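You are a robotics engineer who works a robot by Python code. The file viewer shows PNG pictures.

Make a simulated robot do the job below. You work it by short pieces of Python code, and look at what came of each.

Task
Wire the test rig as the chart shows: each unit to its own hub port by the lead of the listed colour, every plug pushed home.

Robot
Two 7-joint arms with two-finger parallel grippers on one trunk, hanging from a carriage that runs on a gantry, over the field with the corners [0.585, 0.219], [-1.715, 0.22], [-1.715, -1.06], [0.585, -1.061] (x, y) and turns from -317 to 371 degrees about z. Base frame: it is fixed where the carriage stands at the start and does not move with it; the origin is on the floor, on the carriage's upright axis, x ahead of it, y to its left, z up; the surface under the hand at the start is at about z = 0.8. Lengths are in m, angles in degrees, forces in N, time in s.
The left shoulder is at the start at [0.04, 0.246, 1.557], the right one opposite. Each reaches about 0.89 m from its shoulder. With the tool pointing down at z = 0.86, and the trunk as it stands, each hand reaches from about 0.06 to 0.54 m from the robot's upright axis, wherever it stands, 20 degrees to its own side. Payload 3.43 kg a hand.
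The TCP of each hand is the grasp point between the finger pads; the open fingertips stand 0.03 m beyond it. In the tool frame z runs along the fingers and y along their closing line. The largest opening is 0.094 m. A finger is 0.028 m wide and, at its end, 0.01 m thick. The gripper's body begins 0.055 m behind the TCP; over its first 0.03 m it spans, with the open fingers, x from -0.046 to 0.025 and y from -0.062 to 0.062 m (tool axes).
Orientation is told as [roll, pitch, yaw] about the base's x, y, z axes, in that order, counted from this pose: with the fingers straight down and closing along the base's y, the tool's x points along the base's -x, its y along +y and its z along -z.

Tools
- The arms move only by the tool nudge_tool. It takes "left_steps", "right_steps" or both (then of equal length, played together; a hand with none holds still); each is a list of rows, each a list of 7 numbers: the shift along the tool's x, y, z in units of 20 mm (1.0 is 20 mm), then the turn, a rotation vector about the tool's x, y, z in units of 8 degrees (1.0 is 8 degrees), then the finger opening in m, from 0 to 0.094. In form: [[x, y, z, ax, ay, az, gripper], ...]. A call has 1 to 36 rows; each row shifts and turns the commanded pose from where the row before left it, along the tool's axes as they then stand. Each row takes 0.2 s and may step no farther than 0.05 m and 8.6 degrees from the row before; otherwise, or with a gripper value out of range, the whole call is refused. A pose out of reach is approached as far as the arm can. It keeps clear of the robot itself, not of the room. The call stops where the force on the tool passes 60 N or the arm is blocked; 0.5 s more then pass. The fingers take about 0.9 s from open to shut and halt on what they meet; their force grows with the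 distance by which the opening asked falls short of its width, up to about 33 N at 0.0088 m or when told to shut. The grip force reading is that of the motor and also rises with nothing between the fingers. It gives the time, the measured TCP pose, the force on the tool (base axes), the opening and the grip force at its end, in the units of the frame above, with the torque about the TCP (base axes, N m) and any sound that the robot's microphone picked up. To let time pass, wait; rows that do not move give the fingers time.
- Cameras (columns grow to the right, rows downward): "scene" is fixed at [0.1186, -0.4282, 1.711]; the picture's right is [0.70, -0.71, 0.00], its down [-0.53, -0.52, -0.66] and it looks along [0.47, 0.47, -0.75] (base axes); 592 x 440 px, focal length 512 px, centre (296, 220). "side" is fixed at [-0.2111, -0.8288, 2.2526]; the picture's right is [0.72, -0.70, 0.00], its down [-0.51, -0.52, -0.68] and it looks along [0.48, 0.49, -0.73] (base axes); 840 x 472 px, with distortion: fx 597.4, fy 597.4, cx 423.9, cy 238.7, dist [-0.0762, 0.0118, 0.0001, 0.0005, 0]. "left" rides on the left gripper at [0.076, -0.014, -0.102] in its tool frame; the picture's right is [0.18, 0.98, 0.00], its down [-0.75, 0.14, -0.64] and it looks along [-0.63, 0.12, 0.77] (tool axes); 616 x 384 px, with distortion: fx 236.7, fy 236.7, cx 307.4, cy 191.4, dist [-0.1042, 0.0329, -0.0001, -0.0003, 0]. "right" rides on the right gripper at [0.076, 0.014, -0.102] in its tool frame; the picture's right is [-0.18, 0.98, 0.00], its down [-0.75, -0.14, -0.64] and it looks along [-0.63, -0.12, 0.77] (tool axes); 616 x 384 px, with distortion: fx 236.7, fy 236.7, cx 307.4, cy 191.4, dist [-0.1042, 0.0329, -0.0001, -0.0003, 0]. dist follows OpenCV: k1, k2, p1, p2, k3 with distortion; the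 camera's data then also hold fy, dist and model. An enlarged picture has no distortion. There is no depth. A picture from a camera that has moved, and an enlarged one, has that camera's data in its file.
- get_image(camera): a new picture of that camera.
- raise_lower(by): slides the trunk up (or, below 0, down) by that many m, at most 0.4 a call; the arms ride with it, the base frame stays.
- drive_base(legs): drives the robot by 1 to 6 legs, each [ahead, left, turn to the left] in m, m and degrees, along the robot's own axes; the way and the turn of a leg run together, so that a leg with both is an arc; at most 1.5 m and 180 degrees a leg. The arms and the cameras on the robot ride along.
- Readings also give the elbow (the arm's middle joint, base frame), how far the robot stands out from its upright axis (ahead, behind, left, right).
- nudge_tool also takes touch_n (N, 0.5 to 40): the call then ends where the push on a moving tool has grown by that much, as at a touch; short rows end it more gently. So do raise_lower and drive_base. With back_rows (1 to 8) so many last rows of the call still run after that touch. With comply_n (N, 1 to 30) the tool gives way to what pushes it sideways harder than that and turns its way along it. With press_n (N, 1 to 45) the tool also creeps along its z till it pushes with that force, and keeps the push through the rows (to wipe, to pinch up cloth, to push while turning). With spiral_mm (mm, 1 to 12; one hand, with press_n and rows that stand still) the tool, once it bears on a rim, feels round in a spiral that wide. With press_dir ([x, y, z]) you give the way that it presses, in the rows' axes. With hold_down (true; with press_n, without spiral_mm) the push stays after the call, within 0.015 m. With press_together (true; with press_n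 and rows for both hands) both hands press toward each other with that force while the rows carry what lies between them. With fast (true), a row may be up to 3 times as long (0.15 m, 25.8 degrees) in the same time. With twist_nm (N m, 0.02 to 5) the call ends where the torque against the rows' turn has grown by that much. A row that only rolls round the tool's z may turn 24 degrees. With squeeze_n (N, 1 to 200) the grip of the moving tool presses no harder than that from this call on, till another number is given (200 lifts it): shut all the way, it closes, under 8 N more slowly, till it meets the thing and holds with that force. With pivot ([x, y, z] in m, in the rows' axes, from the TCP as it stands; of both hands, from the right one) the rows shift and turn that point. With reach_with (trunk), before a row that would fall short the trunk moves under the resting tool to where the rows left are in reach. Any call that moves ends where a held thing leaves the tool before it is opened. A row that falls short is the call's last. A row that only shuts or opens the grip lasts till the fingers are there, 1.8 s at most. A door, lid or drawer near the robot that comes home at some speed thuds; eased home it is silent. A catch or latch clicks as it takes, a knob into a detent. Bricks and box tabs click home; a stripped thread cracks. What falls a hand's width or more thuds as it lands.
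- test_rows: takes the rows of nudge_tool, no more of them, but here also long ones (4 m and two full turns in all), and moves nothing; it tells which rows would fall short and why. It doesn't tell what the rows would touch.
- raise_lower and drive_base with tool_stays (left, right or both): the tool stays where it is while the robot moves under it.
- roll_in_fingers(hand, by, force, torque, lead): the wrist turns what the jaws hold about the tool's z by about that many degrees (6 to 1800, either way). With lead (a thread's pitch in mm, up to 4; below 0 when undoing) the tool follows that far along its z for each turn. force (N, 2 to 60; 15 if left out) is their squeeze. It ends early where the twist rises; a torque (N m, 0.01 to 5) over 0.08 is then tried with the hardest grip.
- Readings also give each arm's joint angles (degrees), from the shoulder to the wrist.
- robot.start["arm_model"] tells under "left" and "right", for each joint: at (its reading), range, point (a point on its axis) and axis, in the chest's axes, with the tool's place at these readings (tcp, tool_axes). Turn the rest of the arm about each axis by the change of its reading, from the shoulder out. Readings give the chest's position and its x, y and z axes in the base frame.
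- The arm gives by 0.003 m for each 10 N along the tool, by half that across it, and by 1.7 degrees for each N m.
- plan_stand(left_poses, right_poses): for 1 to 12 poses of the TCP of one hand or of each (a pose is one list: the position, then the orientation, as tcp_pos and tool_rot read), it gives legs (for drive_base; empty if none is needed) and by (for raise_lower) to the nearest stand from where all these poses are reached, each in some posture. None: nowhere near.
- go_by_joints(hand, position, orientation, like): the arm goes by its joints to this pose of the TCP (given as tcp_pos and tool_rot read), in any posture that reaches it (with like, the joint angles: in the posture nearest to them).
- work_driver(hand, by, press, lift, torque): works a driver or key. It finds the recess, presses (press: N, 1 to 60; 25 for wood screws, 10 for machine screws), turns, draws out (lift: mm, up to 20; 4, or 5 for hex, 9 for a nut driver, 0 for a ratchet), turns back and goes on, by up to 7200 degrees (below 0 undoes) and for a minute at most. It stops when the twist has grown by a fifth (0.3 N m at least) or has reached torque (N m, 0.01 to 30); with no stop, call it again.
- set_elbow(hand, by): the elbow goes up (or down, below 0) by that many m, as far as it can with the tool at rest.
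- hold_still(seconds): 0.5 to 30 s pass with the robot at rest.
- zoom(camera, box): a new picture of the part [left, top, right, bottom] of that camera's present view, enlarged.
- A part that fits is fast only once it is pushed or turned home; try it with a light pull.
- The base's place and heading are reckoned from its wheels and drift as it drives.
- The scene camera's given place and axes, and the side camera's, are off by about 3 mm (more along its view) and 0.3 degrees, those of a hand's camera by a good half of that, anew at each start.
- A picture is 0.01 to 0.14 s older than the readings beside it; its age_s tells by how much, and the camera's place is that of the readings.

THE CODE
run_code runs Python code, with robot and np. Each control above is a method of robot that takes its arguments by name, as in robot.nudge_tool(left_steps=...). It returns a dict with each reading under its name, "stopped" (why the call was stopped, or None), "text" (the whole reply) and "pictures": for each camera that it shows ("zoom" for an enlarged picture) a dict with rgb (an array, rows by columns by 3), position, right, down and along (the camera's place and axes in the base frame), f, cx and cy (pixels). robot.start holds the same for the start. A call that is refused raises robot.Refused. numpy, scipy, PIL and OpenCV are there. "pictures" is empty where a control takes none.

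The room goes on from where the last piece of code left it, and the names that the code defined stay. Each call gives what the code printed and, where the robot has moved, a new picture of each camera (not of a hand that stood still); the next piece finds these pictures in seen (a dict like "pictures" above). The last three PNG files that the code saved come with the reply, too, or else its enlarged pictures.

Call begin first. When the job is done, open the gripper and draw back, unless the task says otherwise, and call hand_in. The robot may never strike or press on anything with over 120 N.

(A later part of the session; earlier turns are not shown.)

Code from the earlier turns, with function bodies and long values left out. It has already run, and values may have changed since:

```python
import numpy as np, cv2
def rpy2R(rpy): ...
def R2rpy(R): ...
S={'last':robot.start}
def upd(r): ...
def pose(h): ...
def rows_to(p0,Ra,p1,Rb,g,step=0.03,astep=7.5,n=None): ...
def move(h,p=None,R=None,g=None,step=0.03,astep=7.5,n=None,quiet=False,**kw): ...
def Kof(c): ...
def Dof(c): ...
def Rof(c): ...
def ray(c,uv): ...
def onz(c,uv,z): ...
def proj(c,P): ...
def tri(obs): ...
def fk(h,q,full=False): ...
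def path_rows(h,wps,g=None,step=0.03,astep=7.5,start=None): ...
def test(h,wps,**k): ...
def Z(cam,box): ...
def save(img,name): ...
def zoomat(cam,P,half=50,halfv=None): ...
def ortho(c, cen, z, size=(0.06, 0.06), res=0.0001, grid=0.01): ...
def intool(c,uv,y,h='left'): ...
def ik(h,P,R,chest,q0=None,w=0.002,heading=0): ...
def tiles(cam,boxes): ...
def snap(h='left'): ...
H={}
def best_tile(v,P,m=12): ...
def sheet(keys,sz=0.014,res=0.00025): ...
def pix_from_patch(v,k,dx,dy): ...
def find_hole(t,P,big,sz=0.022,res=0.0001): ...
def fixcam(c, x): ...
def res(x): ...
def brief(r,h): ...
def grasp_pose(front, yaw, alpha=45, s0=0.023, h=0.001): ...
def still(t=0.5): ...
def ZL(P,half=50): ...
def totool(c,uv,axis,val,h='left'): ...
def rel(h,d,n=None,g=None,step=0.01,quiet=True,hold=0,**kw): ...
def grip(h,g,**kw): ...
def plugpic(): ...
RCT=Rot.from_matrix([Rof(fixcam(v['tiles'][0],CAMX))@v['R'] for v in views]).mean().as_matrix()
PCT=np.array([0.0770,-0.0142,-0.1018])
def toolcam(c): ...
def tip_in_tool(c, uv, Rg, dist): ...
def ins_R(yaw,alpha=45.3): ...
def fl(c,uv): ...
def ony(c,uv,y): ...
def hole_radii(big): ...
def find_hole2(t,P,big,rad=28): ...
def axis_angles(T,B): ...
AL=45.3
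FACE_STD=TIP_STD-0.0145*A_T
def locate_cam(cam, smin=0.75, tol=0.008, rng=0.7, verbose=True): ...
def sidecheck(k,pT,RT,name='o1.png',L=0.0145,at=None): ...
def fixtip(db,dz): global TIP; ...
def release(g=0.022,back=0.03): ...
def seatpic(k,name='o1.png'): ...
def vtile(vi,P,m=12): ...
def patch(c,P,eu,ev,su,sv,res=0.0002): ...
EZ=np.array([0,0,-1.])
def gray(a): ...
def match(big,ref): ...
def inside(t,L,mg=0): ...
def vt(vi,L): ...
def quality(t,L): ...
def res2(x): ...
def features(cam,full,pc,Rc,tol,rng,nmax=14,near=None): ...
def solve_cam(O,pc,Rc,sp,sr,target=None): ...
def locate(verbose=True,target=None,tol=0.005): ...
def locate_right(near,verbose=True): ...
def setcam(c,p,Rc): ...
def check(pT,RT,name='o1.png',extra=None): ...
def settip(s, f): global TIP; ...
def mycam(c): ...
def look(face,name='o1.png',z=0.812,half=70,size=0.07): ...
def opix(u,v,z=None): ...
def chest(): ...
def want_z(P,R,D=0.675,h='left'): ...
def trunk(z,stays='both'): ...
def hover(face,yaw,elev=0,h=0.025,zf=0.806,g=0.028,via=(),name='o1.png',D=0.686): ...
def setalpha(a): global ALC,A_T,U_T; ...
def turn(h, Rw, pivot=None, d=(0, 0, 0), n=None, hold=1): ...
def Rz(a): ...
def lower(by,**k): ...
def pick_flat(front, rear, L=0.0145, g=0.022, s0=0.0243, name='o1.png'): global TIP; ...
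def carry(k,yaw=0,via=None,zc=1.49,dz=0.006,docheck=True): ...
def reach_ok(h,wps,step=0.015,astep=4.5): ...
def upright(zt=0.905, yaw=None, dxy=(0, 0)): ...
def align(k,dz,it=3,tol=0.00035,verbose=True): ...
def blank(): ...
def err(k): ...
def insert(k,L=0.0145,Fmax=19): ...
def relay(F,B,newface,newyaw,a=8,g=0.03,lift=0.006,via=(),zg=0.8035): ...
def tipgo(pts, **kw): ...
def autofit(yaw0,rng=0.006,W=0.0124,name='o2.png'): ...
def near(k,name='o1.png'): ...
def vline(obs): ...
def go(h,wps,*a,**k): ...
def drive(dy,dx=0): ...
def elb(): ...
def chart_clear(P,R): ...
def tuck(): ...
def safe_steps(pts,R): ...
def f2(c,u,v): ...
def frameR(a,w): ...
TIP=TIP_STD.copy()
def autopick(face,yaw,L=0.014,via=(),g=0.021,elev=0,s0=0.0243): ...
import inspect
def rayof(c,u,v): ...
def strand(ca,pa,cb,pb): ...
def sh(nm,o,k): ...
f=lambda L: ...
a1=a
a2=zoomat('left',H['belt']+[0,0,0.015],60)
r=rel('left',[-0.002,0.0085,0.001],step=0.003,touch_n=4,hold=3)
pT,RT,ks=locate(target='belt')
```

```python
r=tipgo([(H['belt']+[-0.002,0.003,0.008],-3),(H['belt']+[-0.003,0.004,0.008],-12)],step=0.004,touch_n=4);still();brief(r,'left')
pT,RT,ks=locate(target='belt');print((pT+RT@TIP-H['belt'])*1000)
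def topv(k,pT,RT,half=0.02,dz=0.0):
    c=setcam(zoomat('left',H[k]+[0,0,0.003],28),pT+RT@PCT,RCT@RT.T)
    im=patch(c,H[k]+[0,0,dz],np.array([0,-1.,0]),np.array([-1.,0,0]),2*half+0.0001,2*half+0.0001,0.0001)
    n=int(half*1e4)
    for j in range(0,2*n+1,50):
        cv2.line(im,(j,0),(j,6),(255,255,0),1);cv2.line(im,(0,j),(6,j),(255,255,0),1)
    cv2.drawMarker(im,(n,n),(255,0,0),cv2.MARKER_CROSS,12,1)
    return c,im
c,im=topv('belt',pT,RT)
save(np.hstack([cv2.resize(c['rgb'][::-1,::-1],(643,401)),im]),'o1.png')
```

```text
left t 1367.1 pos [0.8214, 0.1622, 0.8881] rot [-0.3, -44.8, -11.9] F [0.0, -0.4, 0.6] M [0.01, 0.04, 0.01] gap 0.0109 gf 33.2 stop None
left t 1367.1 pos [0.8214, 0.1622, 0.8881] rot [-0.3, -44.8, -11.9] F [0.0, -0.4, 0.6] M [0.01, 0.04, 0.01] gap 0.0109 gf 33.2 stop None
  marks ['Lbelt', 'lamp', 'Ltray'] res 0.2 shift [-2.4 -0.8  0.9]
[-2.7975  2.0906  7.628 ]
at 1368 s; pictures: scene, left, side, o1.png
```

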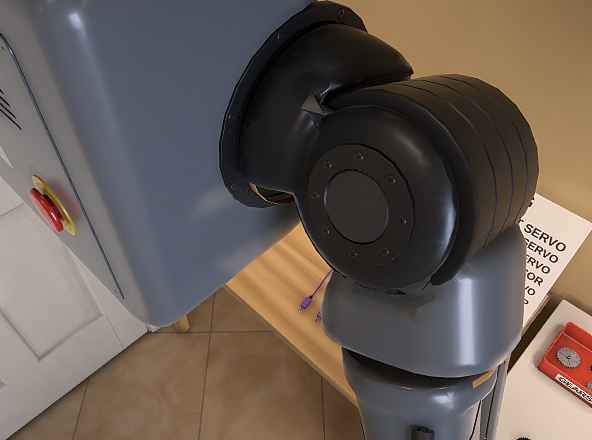

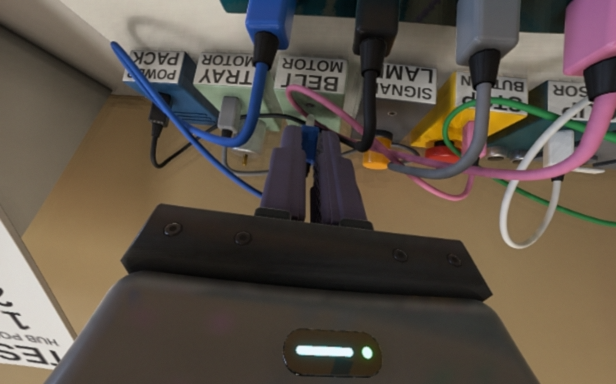

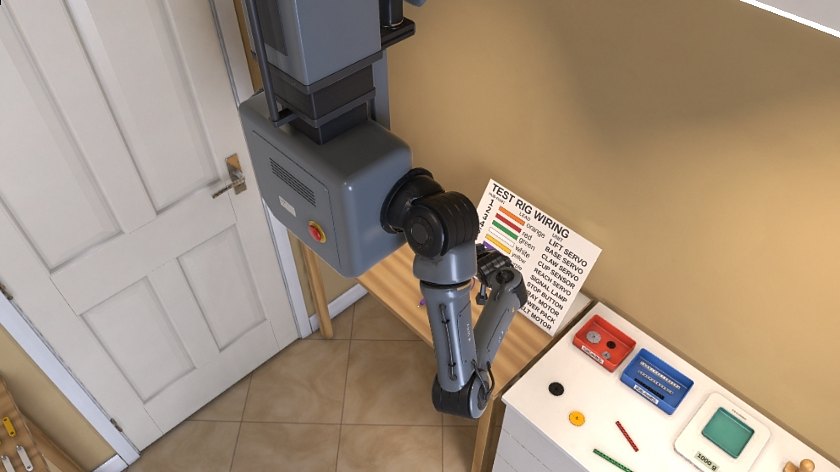

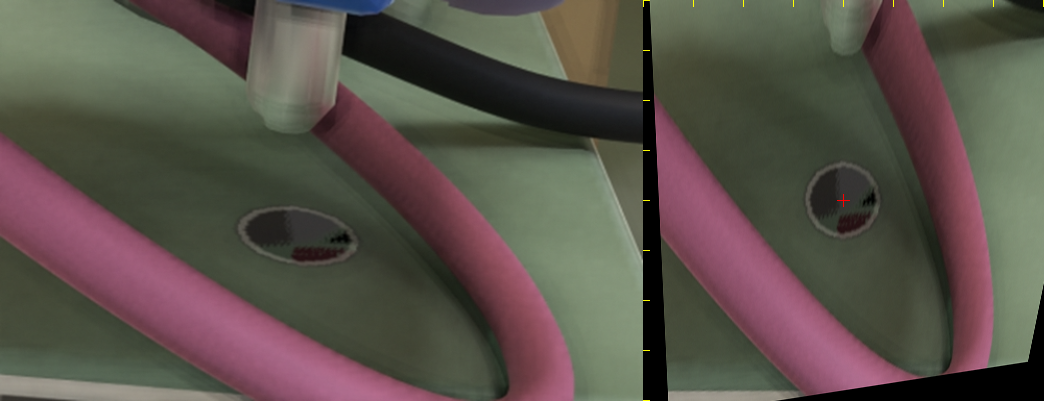

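```python
r=tipgo([(H['belt']+[0,0.001,0.007],12)],step=0.004,touch_n=4);still();brief(r,'left')
pT,RT=align('belt',0.005,it=2,tol=0.0007)
pT,RT,ks=locate(target='belt')
c,im=topv('belt',pT,RT)
save(np.hstack([cv2.resize(c['rgb'][::-1,::-1],(643,401)),im]),'o2.png')
check(pT,RT)
```

```text
left t 1369.4 pos [0.8224, 0.1499, 0.8864] rot [0.0, -44.6, 12.3] F [-0.2, 0.2, -0.2] M [-0.02, 0.01, -0.02] gap 0.0109 gf 32.8 stop None
left t 1369.4 pos [0.8224, 0.1499, 0.8864] rot [0.0, -44.6, 12.3] F [-0.2, 0.2, -0.2] M [-0.02, 0.01, -0.02] gap 0.0109 gf 32.8 stop None
  marks ['belt', 'Ltray'] res 0.0 shift [-1.7  0.3  1.9]
  err [-1.24  1.11  1.45] 2
  err [ 0.13 -0.27  0.46] 3
  marks ['belt', 'Lbelt', 'Ltray'] res 0.5 shift [-1.5 -1.1  1.3]
  right marks 9 res 0.5 [-4.2 -1.9 -0.6]
at 1371 s; pictures: scene, left, side, o2.png, o1.png
```

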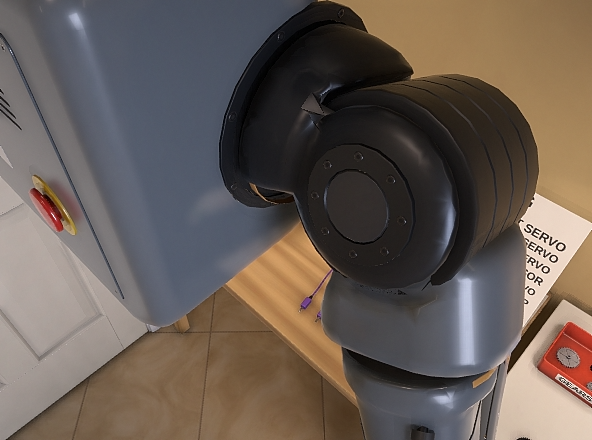

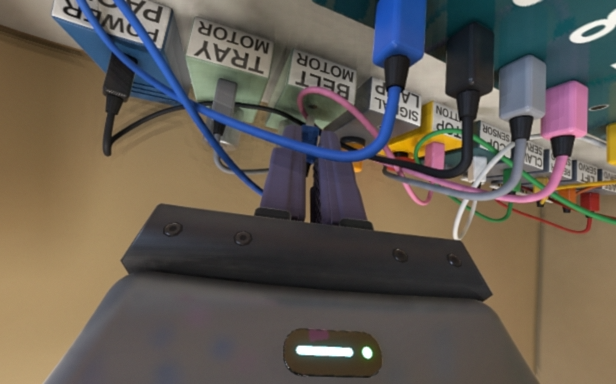

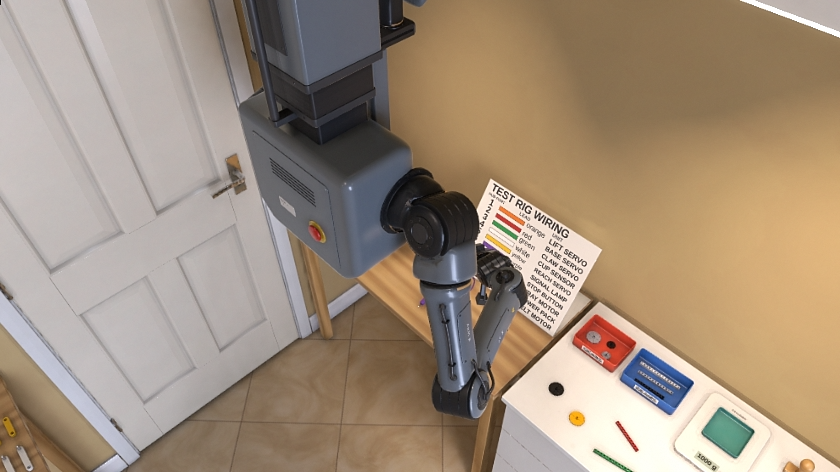

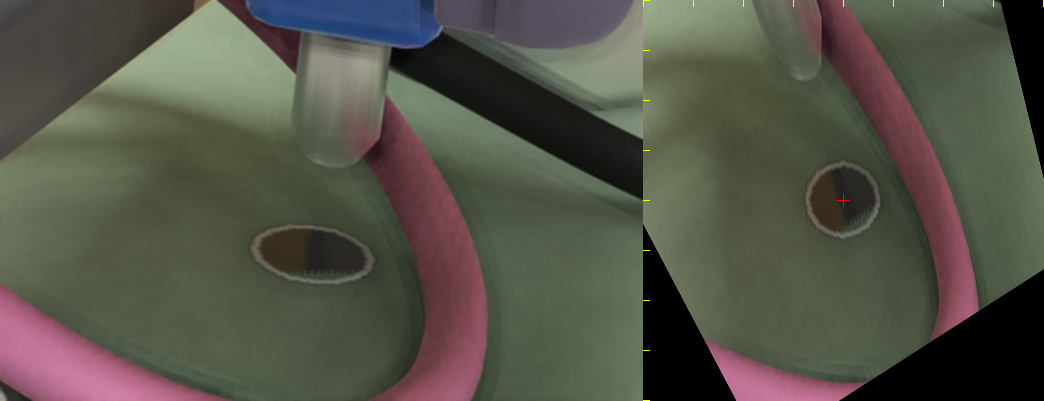

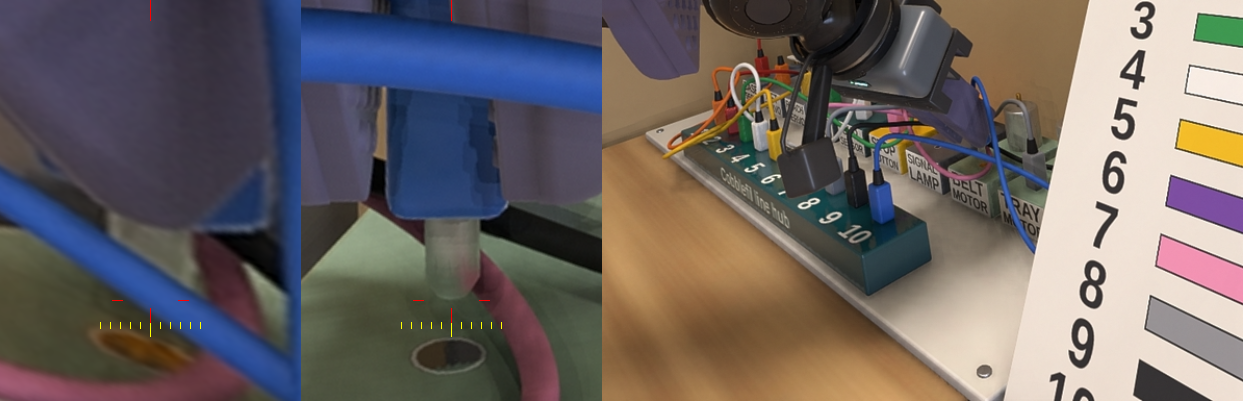

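```python
ok=insert('belt',L=0.010);print(ok)
near('belt')
```

```text
marks ['Lbelt', 'Ltray'] res 0.1 shift [-0.9  0.2  1. ]
  marks ['Lbelt', 'Ltray'] res 0.1 shift [-1.5  0.1  1.5]
  marks ['Lbelt', 'Ltray'] res 0.3 shift [-2.1 -0.8  1.2]
  marks ['Lbelt', 'Ltray'] res 0.2 shift [-1.6 -0.1  1.1]
  marks ['Lbelt', 'Ltray'] res 0.0 shift [-2.  -0.2  1. ]
[[0.1, -0.3, 3.5], [-0.3, -0.1, 2.2, 0.2], [-0.3, -0.2, 1.2, -0.6], [-0.3, 0.1, -0.6, -0.1], [-0.2, 0.1, -1.4, 1.1], [-0.2, 0.1, -2.9, 2.9]]
  marks ['Lbelt', 'Ltray'] res 0.2 shift [-1.5 -0.3  0.6]
5.8mm/10N 7.4mm/9N 8.2mm/12N 10.2mm/13N 10.2mm/18N 10.2mm/22N end [  0.4   0.  -10.2] [-7.1, -0.5, 21.7] []
True
at 1389 s; pictures: scene, left, side, o1.png
```

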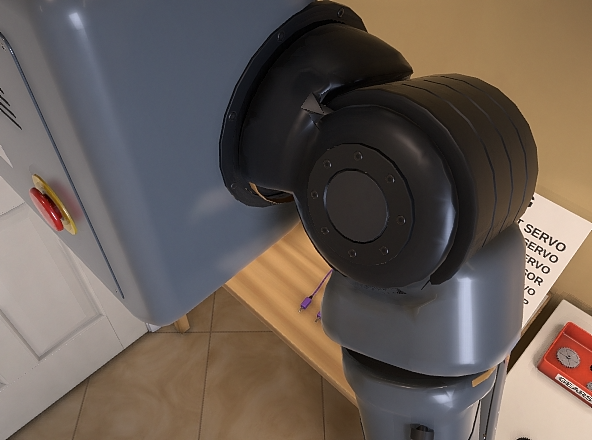

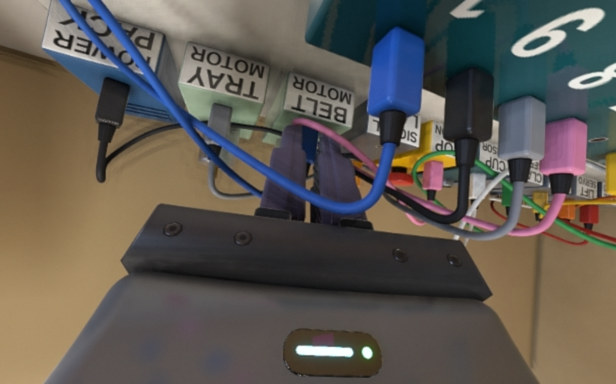

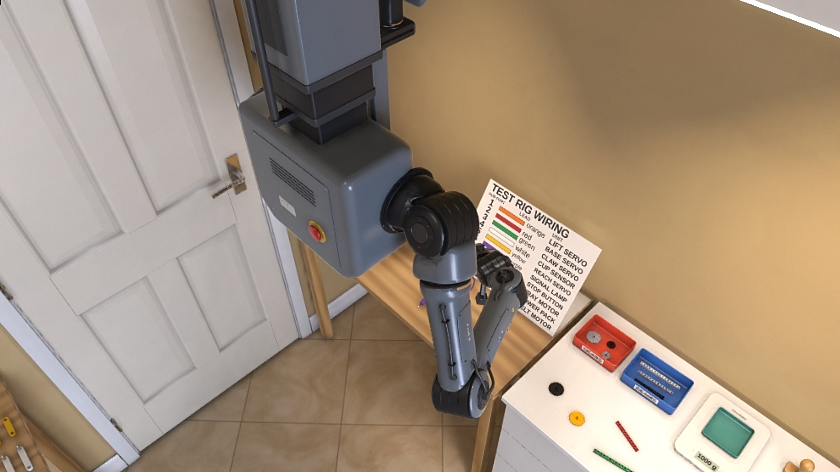

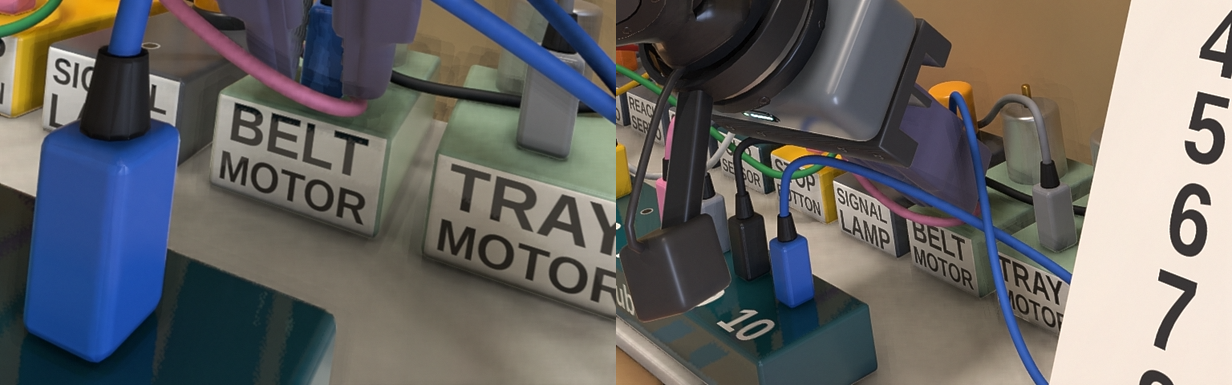

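```python
release(0.019)
r=go('left',[(pose('left')[0]+[-0.005,0,0.02],[0,-42,0])],g=0.02,touch_n=8);still();brief(r,'left')
a=zoomat('left',H['belt']+[0,0,0.008],28);e=zoomat('right',H['belt']+[0,0,0.010],22)
save(np.hstack([a['rgb'][::-1,::-1],e['rgb'][::-1,::-1]]),'o1.png')
```

```text
left t 1395.3 pos [0.7957, 0.1438, 0.9156] rot [-0.1, -42.2, 0.3] F [0.1, -0.3, 0.3] M [-0.02, 0.02, 0.02] gap 0.0199 gf 0.1 stop None
left t 1395.3 pos [0.7957, 0.1438, 0.9156] rot [-0.1, -42.2, 0.3] F [0.1, -0.3, 0.3] M [-0.02, 0.02, 0.02] gap 0.0199 gf 0.1 stop None
at 1396 s; pictures: scene, left, side, o1.png
```

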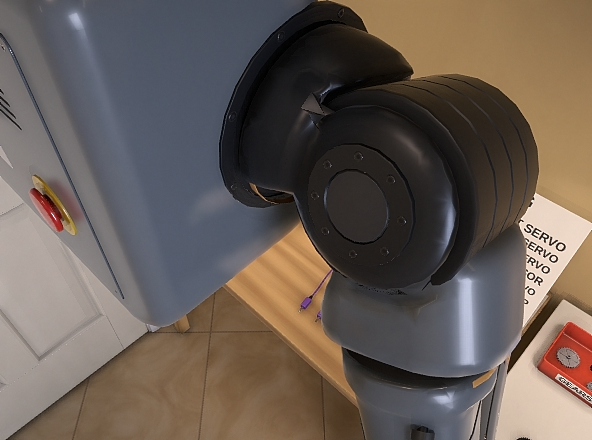

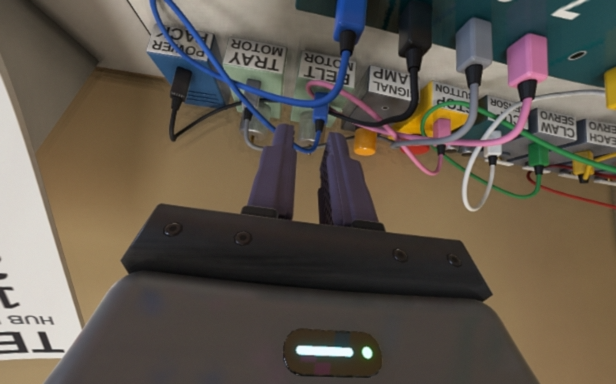

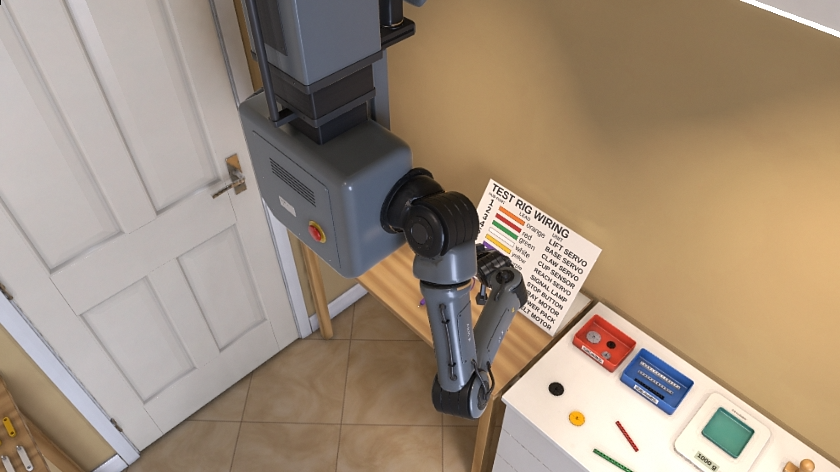

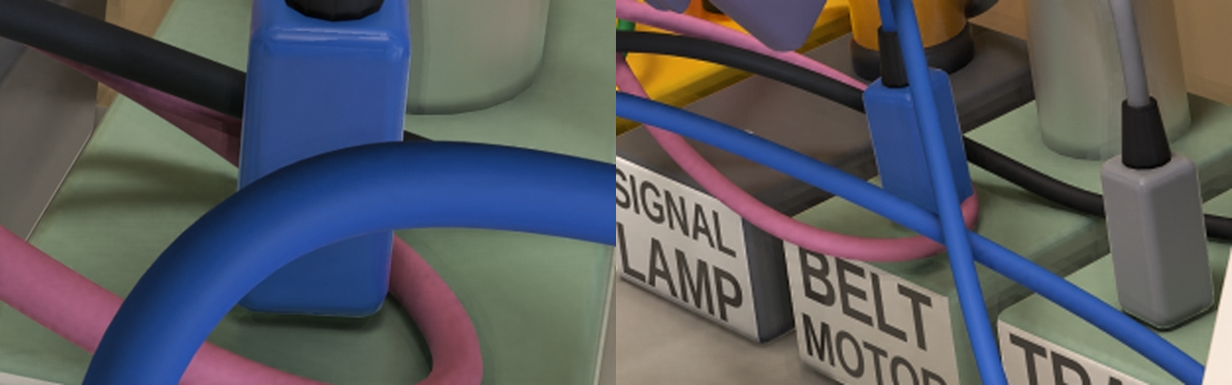

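```python
def face(k,yaw,pT,RT,half=30):
    c=setcam(zoomat('left',H[k]+[0,0,0.013],half),pT+RT@PCT,RCT@RT.T)
    f_=np.array([np.cos(np.radians(yaw)),np.sin(np.radians(yaw)),0]);l=np.array([f_[1],-f_[0],0])
    im=patch(c,H[k]-f_*0.006+[0,0,0.015],l,EZ,0.0241,0.0441,0.0001)
    for z in range(0,36,5):
        y=370-z*10;cv2.line(im,(0,y),(25 if z else 55,y),(255,255,0),1);cv2.line(im,(215 if z else 185,y),(240,y),(255,255,0),1)
    return im
r=go('left',[(pose('left')[0]+[0,0.02,0.0],[0,-42,-6])],g=0.02,touch_n=8);still()
pT,RT,ks=locate()
save(np.hstack([face('belt',12,pT,RT),face('tray',0,pT,RT),face('stop',0,pT,RT),face(10,0,pT,RT,60)]),'o1.png')
```

```text
left t 1397.3 pos [0.7942, 0.1625, 0.9156] rot [0.4, -41.9, -6.1] F [-0.6, 0.1, 0.3] M [-0.04, -0.02, -0.03] gap 0.0199 gf 0.1 stop None
  marks ['Lbelt', 'Ltray', 6, 'Lclaw'] res 0.2 shift [-0.7 -0.6  0.9]
at 1398 s; pictures: scene, left, side, o1.png
```

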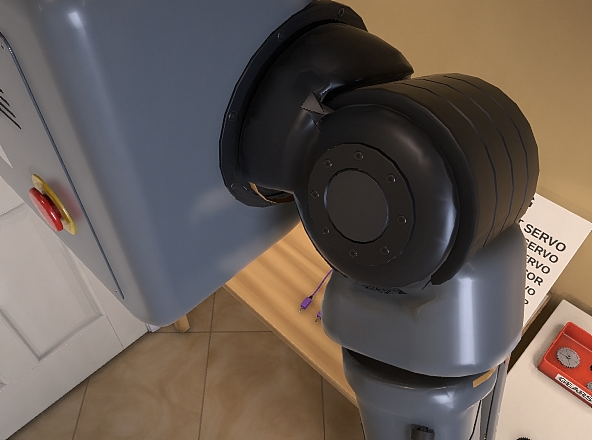

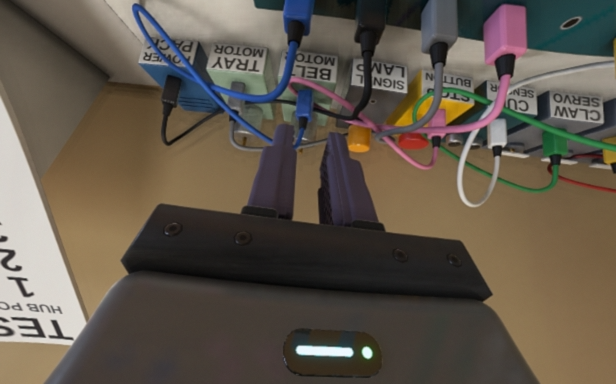

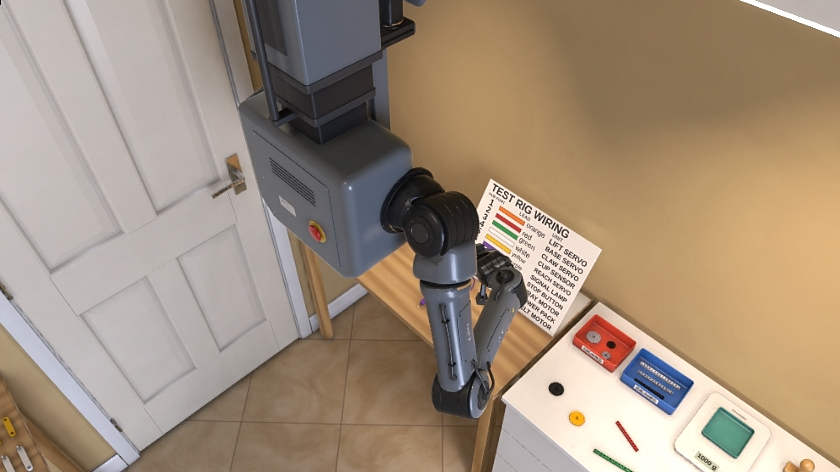

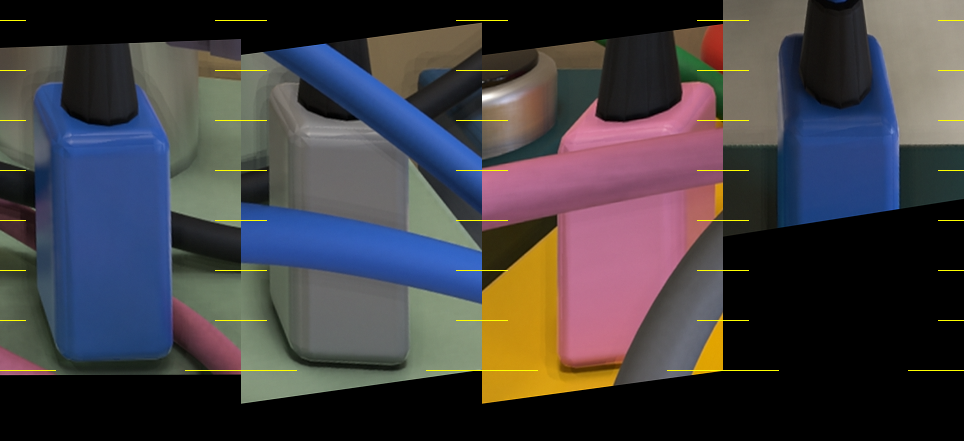

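```python
r=go('left',[(pose('left')[0]+[-0.02,0,0.06],[0,-42,0]),([0.68,0.14,1.0],[0,-25,0])],g=0.02,touch_n=8);brief(r,'left')
print(chest(), S['last'].get('base_pose'), [k for k in S['last'] if k not in('text','pictures')])
```

```text
left t 1404.9 pos [0.681, 0.1439, 1.0001] rot [-0.3, -24.8, -0.3] F [0.5, 0.2, 0.3] M [0.0, 0.0, -0.04] gap 0.0199 gf 0.1 stop None
left t 1404.9 pos [0.681, 0.1439, 1.0001] rot [-0.3, -24.8, -0.3] F [0.5, 0.2, 0.3] M [0.0, 0.0, -0.04] gap 0.0199 gf 0.1 stop None
[ 0.2667 -0.0896  1.5191] None ['stopped', 'time_s', 'left_tcp_pos', 'left_tool_rot', 'left_wrist_force', 'left_moment', 'left_finger_gap', 'left_finger_force', 'left_joint angles', 'left_elbow', 'right_tcp_pos', 'right_tool_rot', 'right_wrist_force', 'right_moment', 'right_finger_gap', 'right_finger_force', 'right_joint angles', 'right_elbow', "left joints allow a turn about the tool's z of", 'trunk travel left (down, up)', 'robot x, y, heading', 'stands out', 'chest position', 'chest axes', 'stops so far']
at 1405 s; pictures: scene, left, side
```

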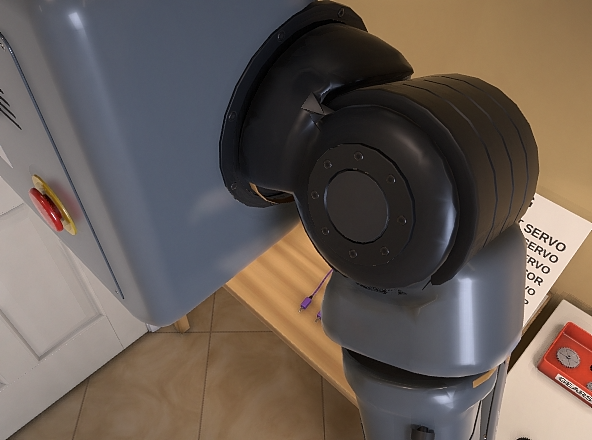

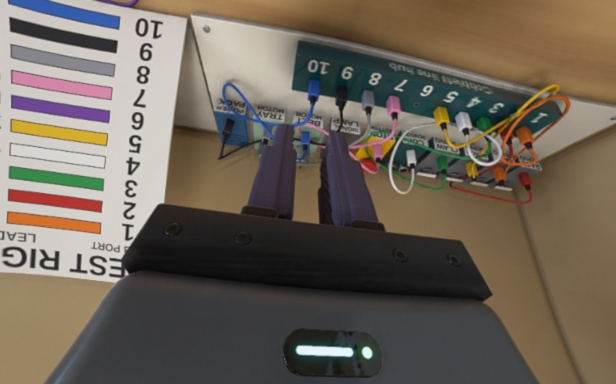

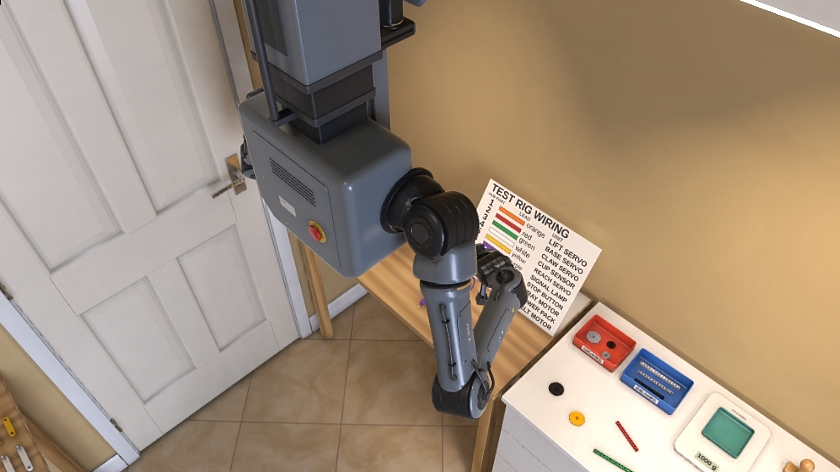

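```python
elb();tuck()
r=go('right',[([0.60,-0.30,1.10],[0,-35,25]),([0.62,-0.37,1.10],[0,-35,25])]);brief(r,'right')
r=go('left',[([0.60,0.14,1.0],[0,-5,0])],g=0.028);brief(r,'left');elb()
```

```text
elbow [0.3293, 0.3594, 1.2456] [0.1, 38.9, -30.9, 107.9, -34.5, -60.2, 76.3] [0.442, 0.106, 0.53, 0.455]
tucked
elbow [0.2536, 0.2328, 1.1912] [-14.4, 13.6, -8.4, 108.9, -14.8, -67.1, 28.1] [0.442, 0.106, 0.386, 0.455]
right t 1408.7 pos [0.6192, -0.3695, 1.1012] rot [-0.1, -35.2, 25.0] F [0.0, -0.3, 0.1] M [-0.02, 0.01, 0.01] gap 0.0938 gf 0.0 stop None
right t 1408.7 pos [0.6192, -0.3695, 1.1012] rot [-0.1, -35.2, 25.0] F [0.0, -0.3, 0.1] M [-0.02, 0.01, 0.01] gap 0.0938 gf 0.0 stop None
left t 1409.7 pos [0.5987, 0.14, 0.9986] rot [-0.3, -5.3, 0.1] F [-0.7, 0.3, 0.0] M [0.03, 0.03, 0.03] gap 0.0279 gf 0.0 stop None
left t 1409.7 pos [0.5987, 0.14, 0.9986] rot [-0.3, -5.3, 0.1] F [-0.7, 0.3, 0.0] M [0.03, 0.03, 0.03] gap 0.0279 gf 0.0 stop None
elbow [0.2266, 0.1467, 1.1871] [-18.8, -2.0, 4.0, 113.9, -27.0, -89.6, 22.1] [0.4, 0.131, 0.308, 0.519]
at 1410 s; pictures: scene, right, left, side
```

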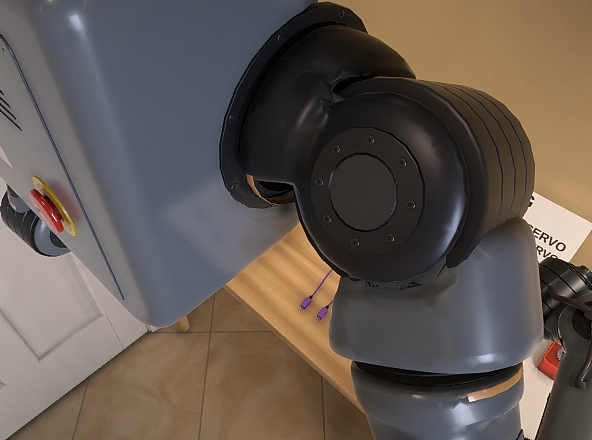

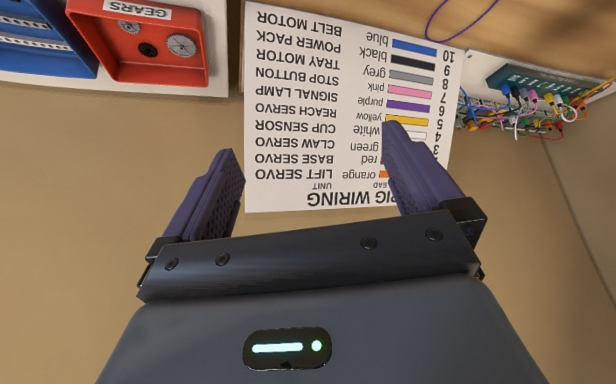

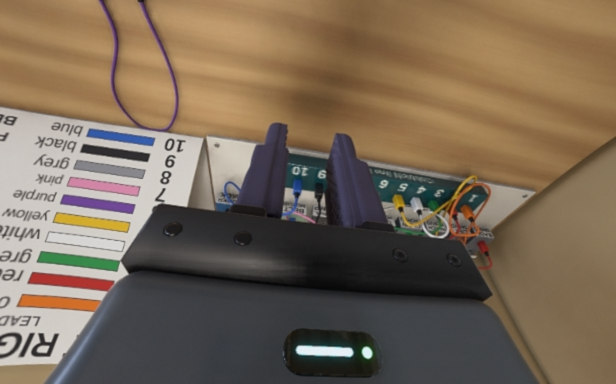

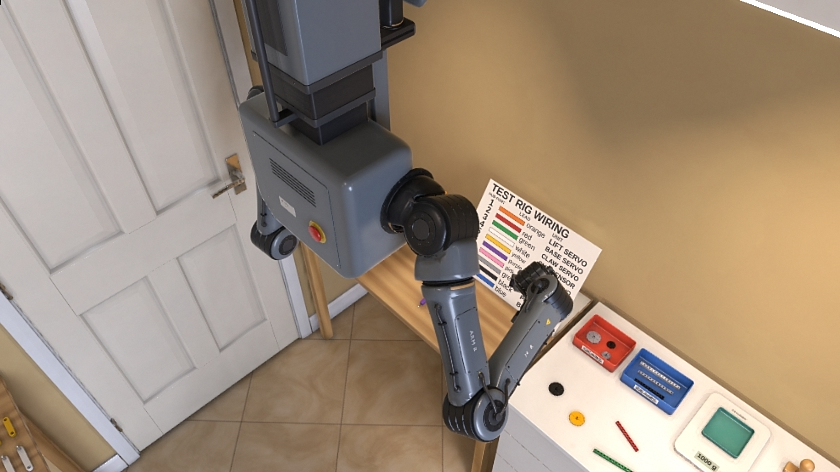

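```python
drive(-0.14)
r=go('left',[([0.555,-0.04,0.93],[0,10,5])],g=0.028);still();brief(r,'left');elb()
c=look([0.56,-0.06],half=130,size=0.16)
```

```text
base [0.2674, -0.229, 0.3] None
left t 1412.5 pos [0.5558, -0.0401, 0.9304] rot [0.0, 9.9, 5.1] F [-0.6, 0.0, 0.9] M [0.0, 0.02, 0.0] gap 0.0279 gf 0.1 stop None
left t 1412.5 pos [0.5558, -0.0401, 0.9304] rot [0.0, 9.9, 5.1] F [-0.6, 0.0, 0.9] M [0.0, 0.02, 0.0] gap 0.0279 gf 0.1 stop None
elbow [0.2381, 0.0082, 1.1856] [-16.5, -1.9, -2.8, 100.3, -22.0, -94.0, 29.1] [0.399, 0.131, 0.305, 0.519]
at 1413 s; pictures: scene, right, left, side, o1.png
```

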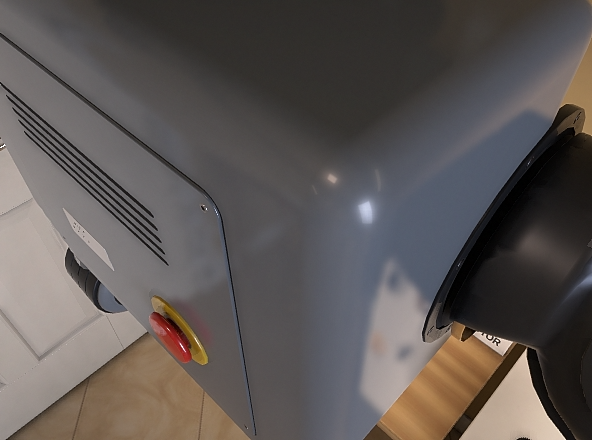

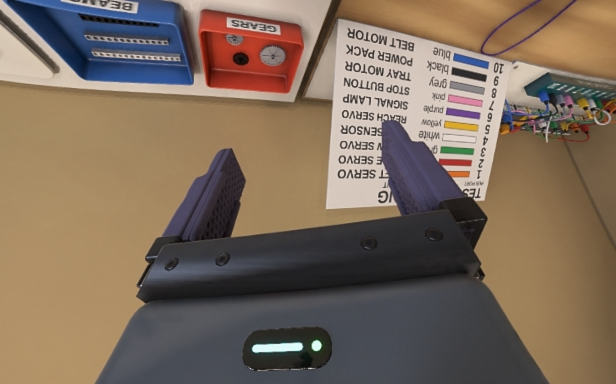

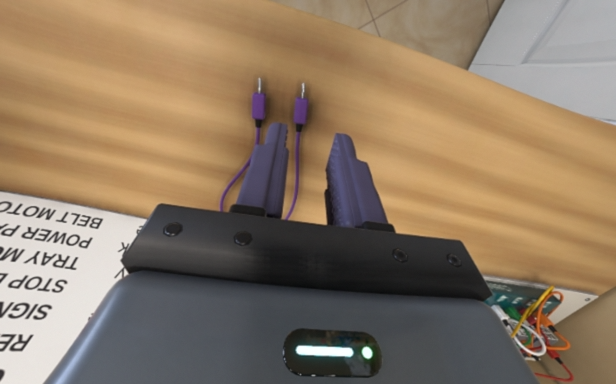

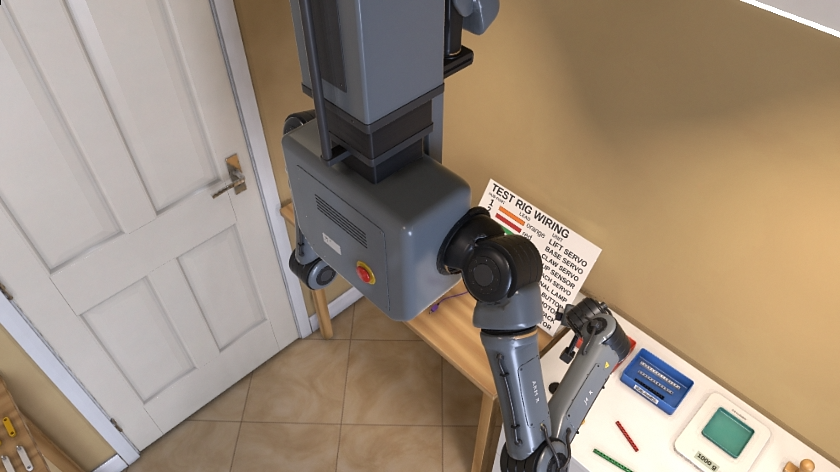

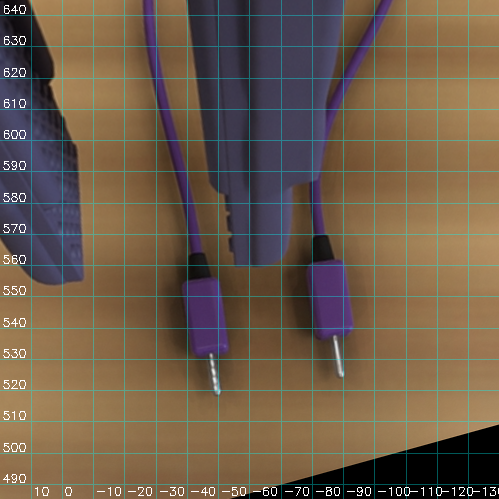

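```python
R_=rpy2R([0,AL,8]);P_=np.array([0.533,-0.0475,0.831])-R_@FACE_STD;print(P_,chart_clear(P_,R_),chart_clear(P_-[0,0,0.025],R_))
autopick([0.533,-0.0475],8,L=0.014,via=[([0.555,-0.043,0.90],[0,25,8])])
brief(S['last'],'left');elb()
```

```text
[ 0.5705 -0.0419  0.855 ] {'block': 0.099, 'flange': 0.093, 'wrist': 0.078} {'block': 0.083, 'flange': 0.077, 'wrist': 0.062}
trunk [0.2663, -0.2283, 1.5463] None
left t 1416.0 pos [0.5705, -0.0412, 0.8548] rot [0.2, 45.5, 8.2] F [-0.4, -0.2, -0.1] M [-0.01, 0.01, 0.03] gap 0.0279 gf 0.1 stop None
[19.0, -3.8, 5.8, 31.7, -15.8, -96.0, 22.1] [0.4457, 0.0026, 1.2362] [0.2663, -0.2282, 1.5464]
fit [5. 5. 5. 5.] yaw 6.0 [ 0.5336 -0.0479  0.812 ]
len 24.0 yaw 6.0
touch True corner [ 0.5573 -0.0442  0.8035] [-0.1, 0.3, 0.3]
left t 1422.3 pos [0.57, -0.0416, 0.8314] rot [0.2, 45.3, 6.0] F [-0.2, 0.3, 0.1] M [0.0, 0.02, 0.0] gap 0.0106 gf 32.8 stop None
alpha 45.3
left t 1424.5 pos [0.5709, -0.0429, 0.871] rot [0.2, 45.3, 6.0] F [-0.4, 0.5, 0.5] M [0.01, 0.03, -0.02] gap 0.0106 gf 33.1 stop None
elbow [0.4474, 0.0001, 1.2549] [19.3, -3.8, 4.3, 31.5, -16.0, -96.0, 21.5] [0.499, 0.139, 0.307, 0.502]
at 1424 s; pictures: scene, right, left, side, o1.png, o2.png
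```

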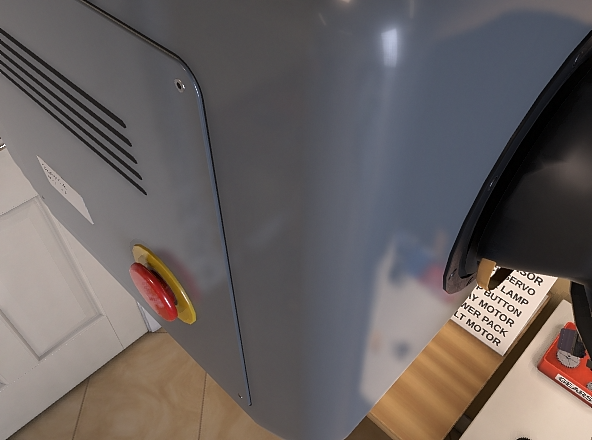

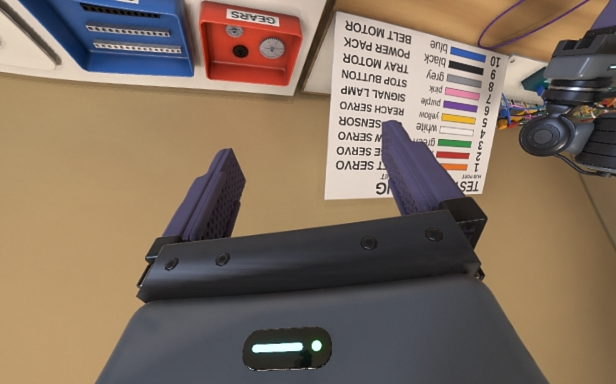

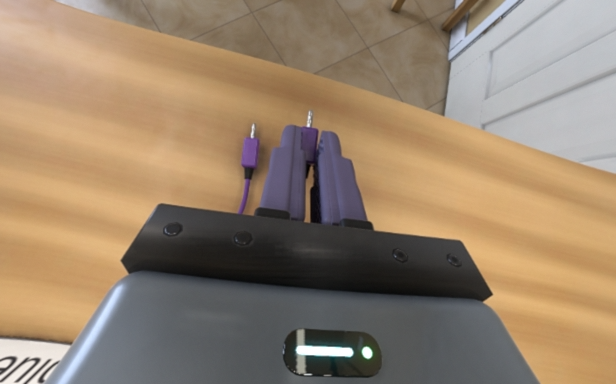

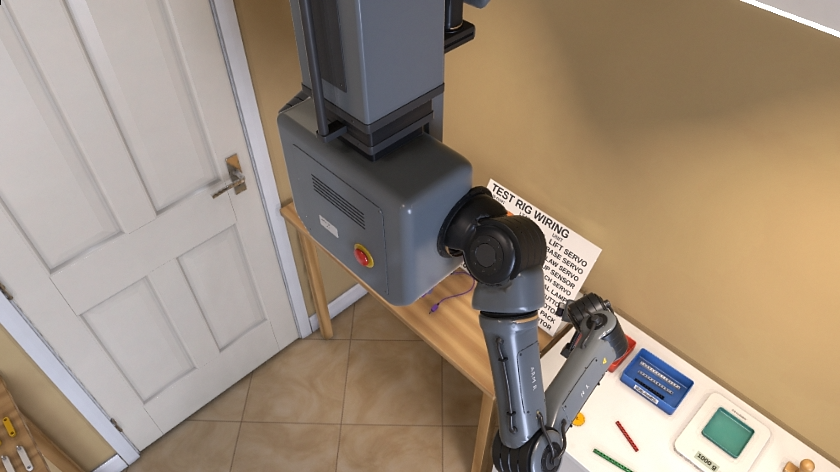

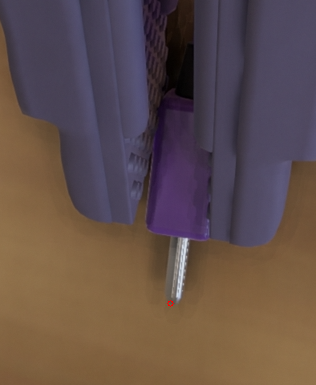

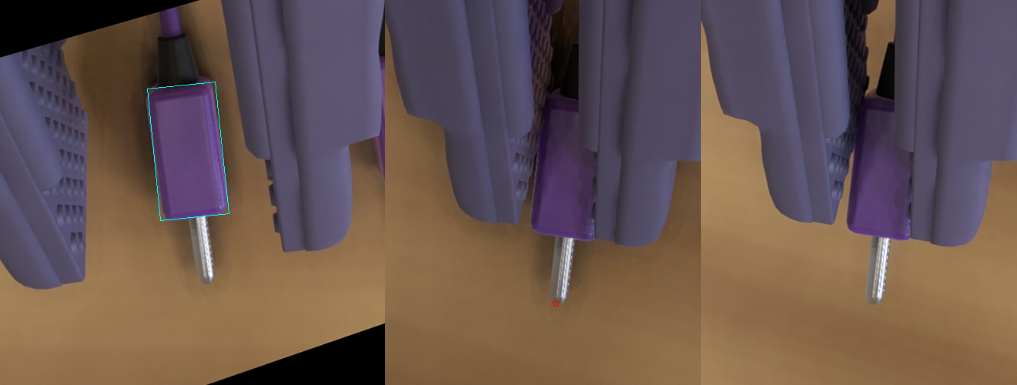

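```python
upright(0.94,0,(0.04,0));trunk(1.52);elb()
drive(0.16);still();brief(S['last'],'left');elb()
print(pose('right'))
p,R=pose('left');print(p+R@TIP)
```

```text
left t 1429.1 pos [0.6105, -0.043, 0.9409] rot [0.2, -44.7, 0.1] F [0.5, 0.9, -0.5] M [0.02, 0.03, -0.03] gap 0.0106 gf 33.3 stop None
trunk [0.2683, -0.2258, 1.5216] None
elbow [0.2203, 0.1519, 1.2213] [-20.1, 26.3, -40.9, 102.4, 32.5, -33.1, 21.3] [0.399, 0.126, 0.459, 0.528]
base [0.2669, -0.0685, 0.5] None
left t 1433.8 pos [0.6078, 0.1196, 0.9422] rot [0.1, -44.6, 0.2] F [-0.2, 0.1, -0.1] M [-0.01, 0.01, 0.01] gap 0.0106 gf 33.3 stop None
elbow [0.218, 0.312, 1.2216] [-20.1, 26.3, -41.0, 102.5, 32.5, -33.1, 21.2] [0.399, 0.126, 0.458, 0.528]
(array([ 0.6186, -0.3444,  1.1168]), array([[-0.74  , -0.4224,  0.5235],
       [-0.3466,  0.9064,  0.2414],
       [-0.5764, -0.0029, -0.8171]]))
[0.6317 0.1196 0.8903]
at 1434 s; pictures: scene, right, left, side
```

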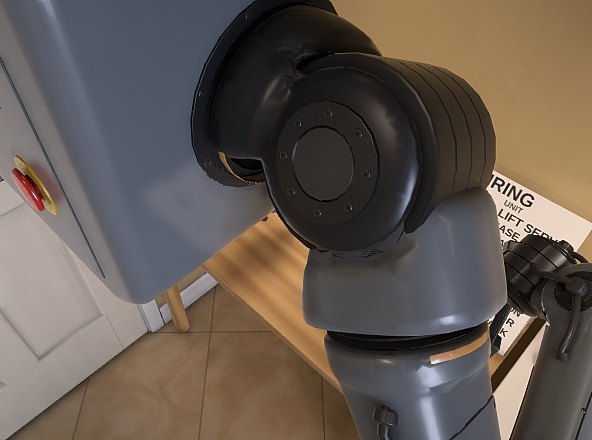

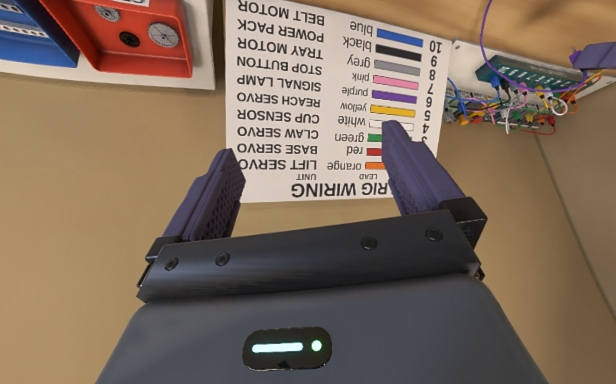

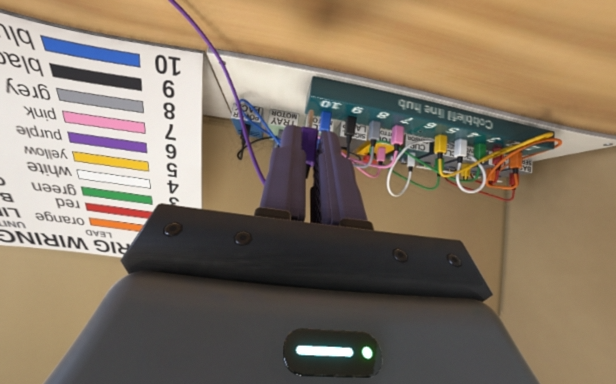

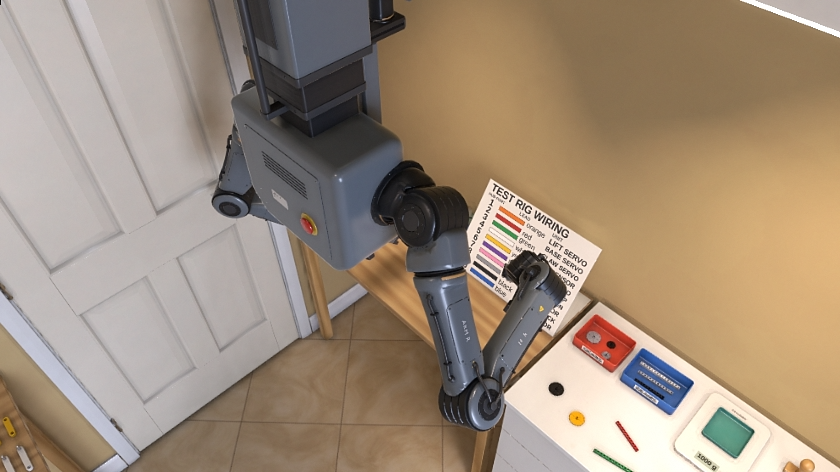

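```python
r=tipgo([([0.68,0.20,0.89],0),([0.715,0.277,0.89],0)],step=0.012);elb()
r=tipgo([(H[6]+[0,0,0.05],0)],step=0.01);elb()
r=go('right',[([0.60,-0.20,1.07],[0,-45,50]),([0.60,-0.08,1.03],[0,-50,65])]);still()
pT,RT,ks=locate(target=6);print((pT+RT@TIP-H[6])*1000)
near(6)
```

```text
left t 1442.0 pos [0.6926, 0.2774, 0.9397] rot [0.1, -44.6, 0.2] F [0.3, 0.0, -0.3] M [0.01, 0.01, -0.02] gap 0.0106 gf 33.3 stop None
elbow [0.264, 0.3871, 1.2534] [-14.3, 39.5, -25.5, 94.2, 4.7, -27.6, 43.4] [0.46, 0.126, 0.533, 0.528]
left t 1444.0 pos [0.7328, 0.2762, 0.9333] rot [0.1, -44.6, -0.3] F [0.2, 0.6, 0.3] M [-0.01, -0.04, 0.01] gap 0.0106 gf 33.1 stop None
elbow [0.2959, 0.3753, 1.2408] [-7.5, 36.7, -26.0, 87.6, 0.7, -26.8, 42.9] [0.5, 0.126, 0.518, 0.528]
right t 1446.8 pos [0.6, -0.082, 1.0291] rot [-0.2, -50.1, 65.1] F [-0.3, 0.4, -0.3] M [-0.01, 0.02, -0.05] gap 0.0938 gf 0.0 stop None
  marks [6, 'n6', 'n7', 'n5', 'n4', 'Lcup', 'n3', 'Llamp', 'lamp', 'Lclaw'] res 0.6 shift [-1.9 -0.7  0.5]
[ 0.0176 -1.2483 49.2974]
at 1447 s; pictures: scene, right, left, side, o1.png
```

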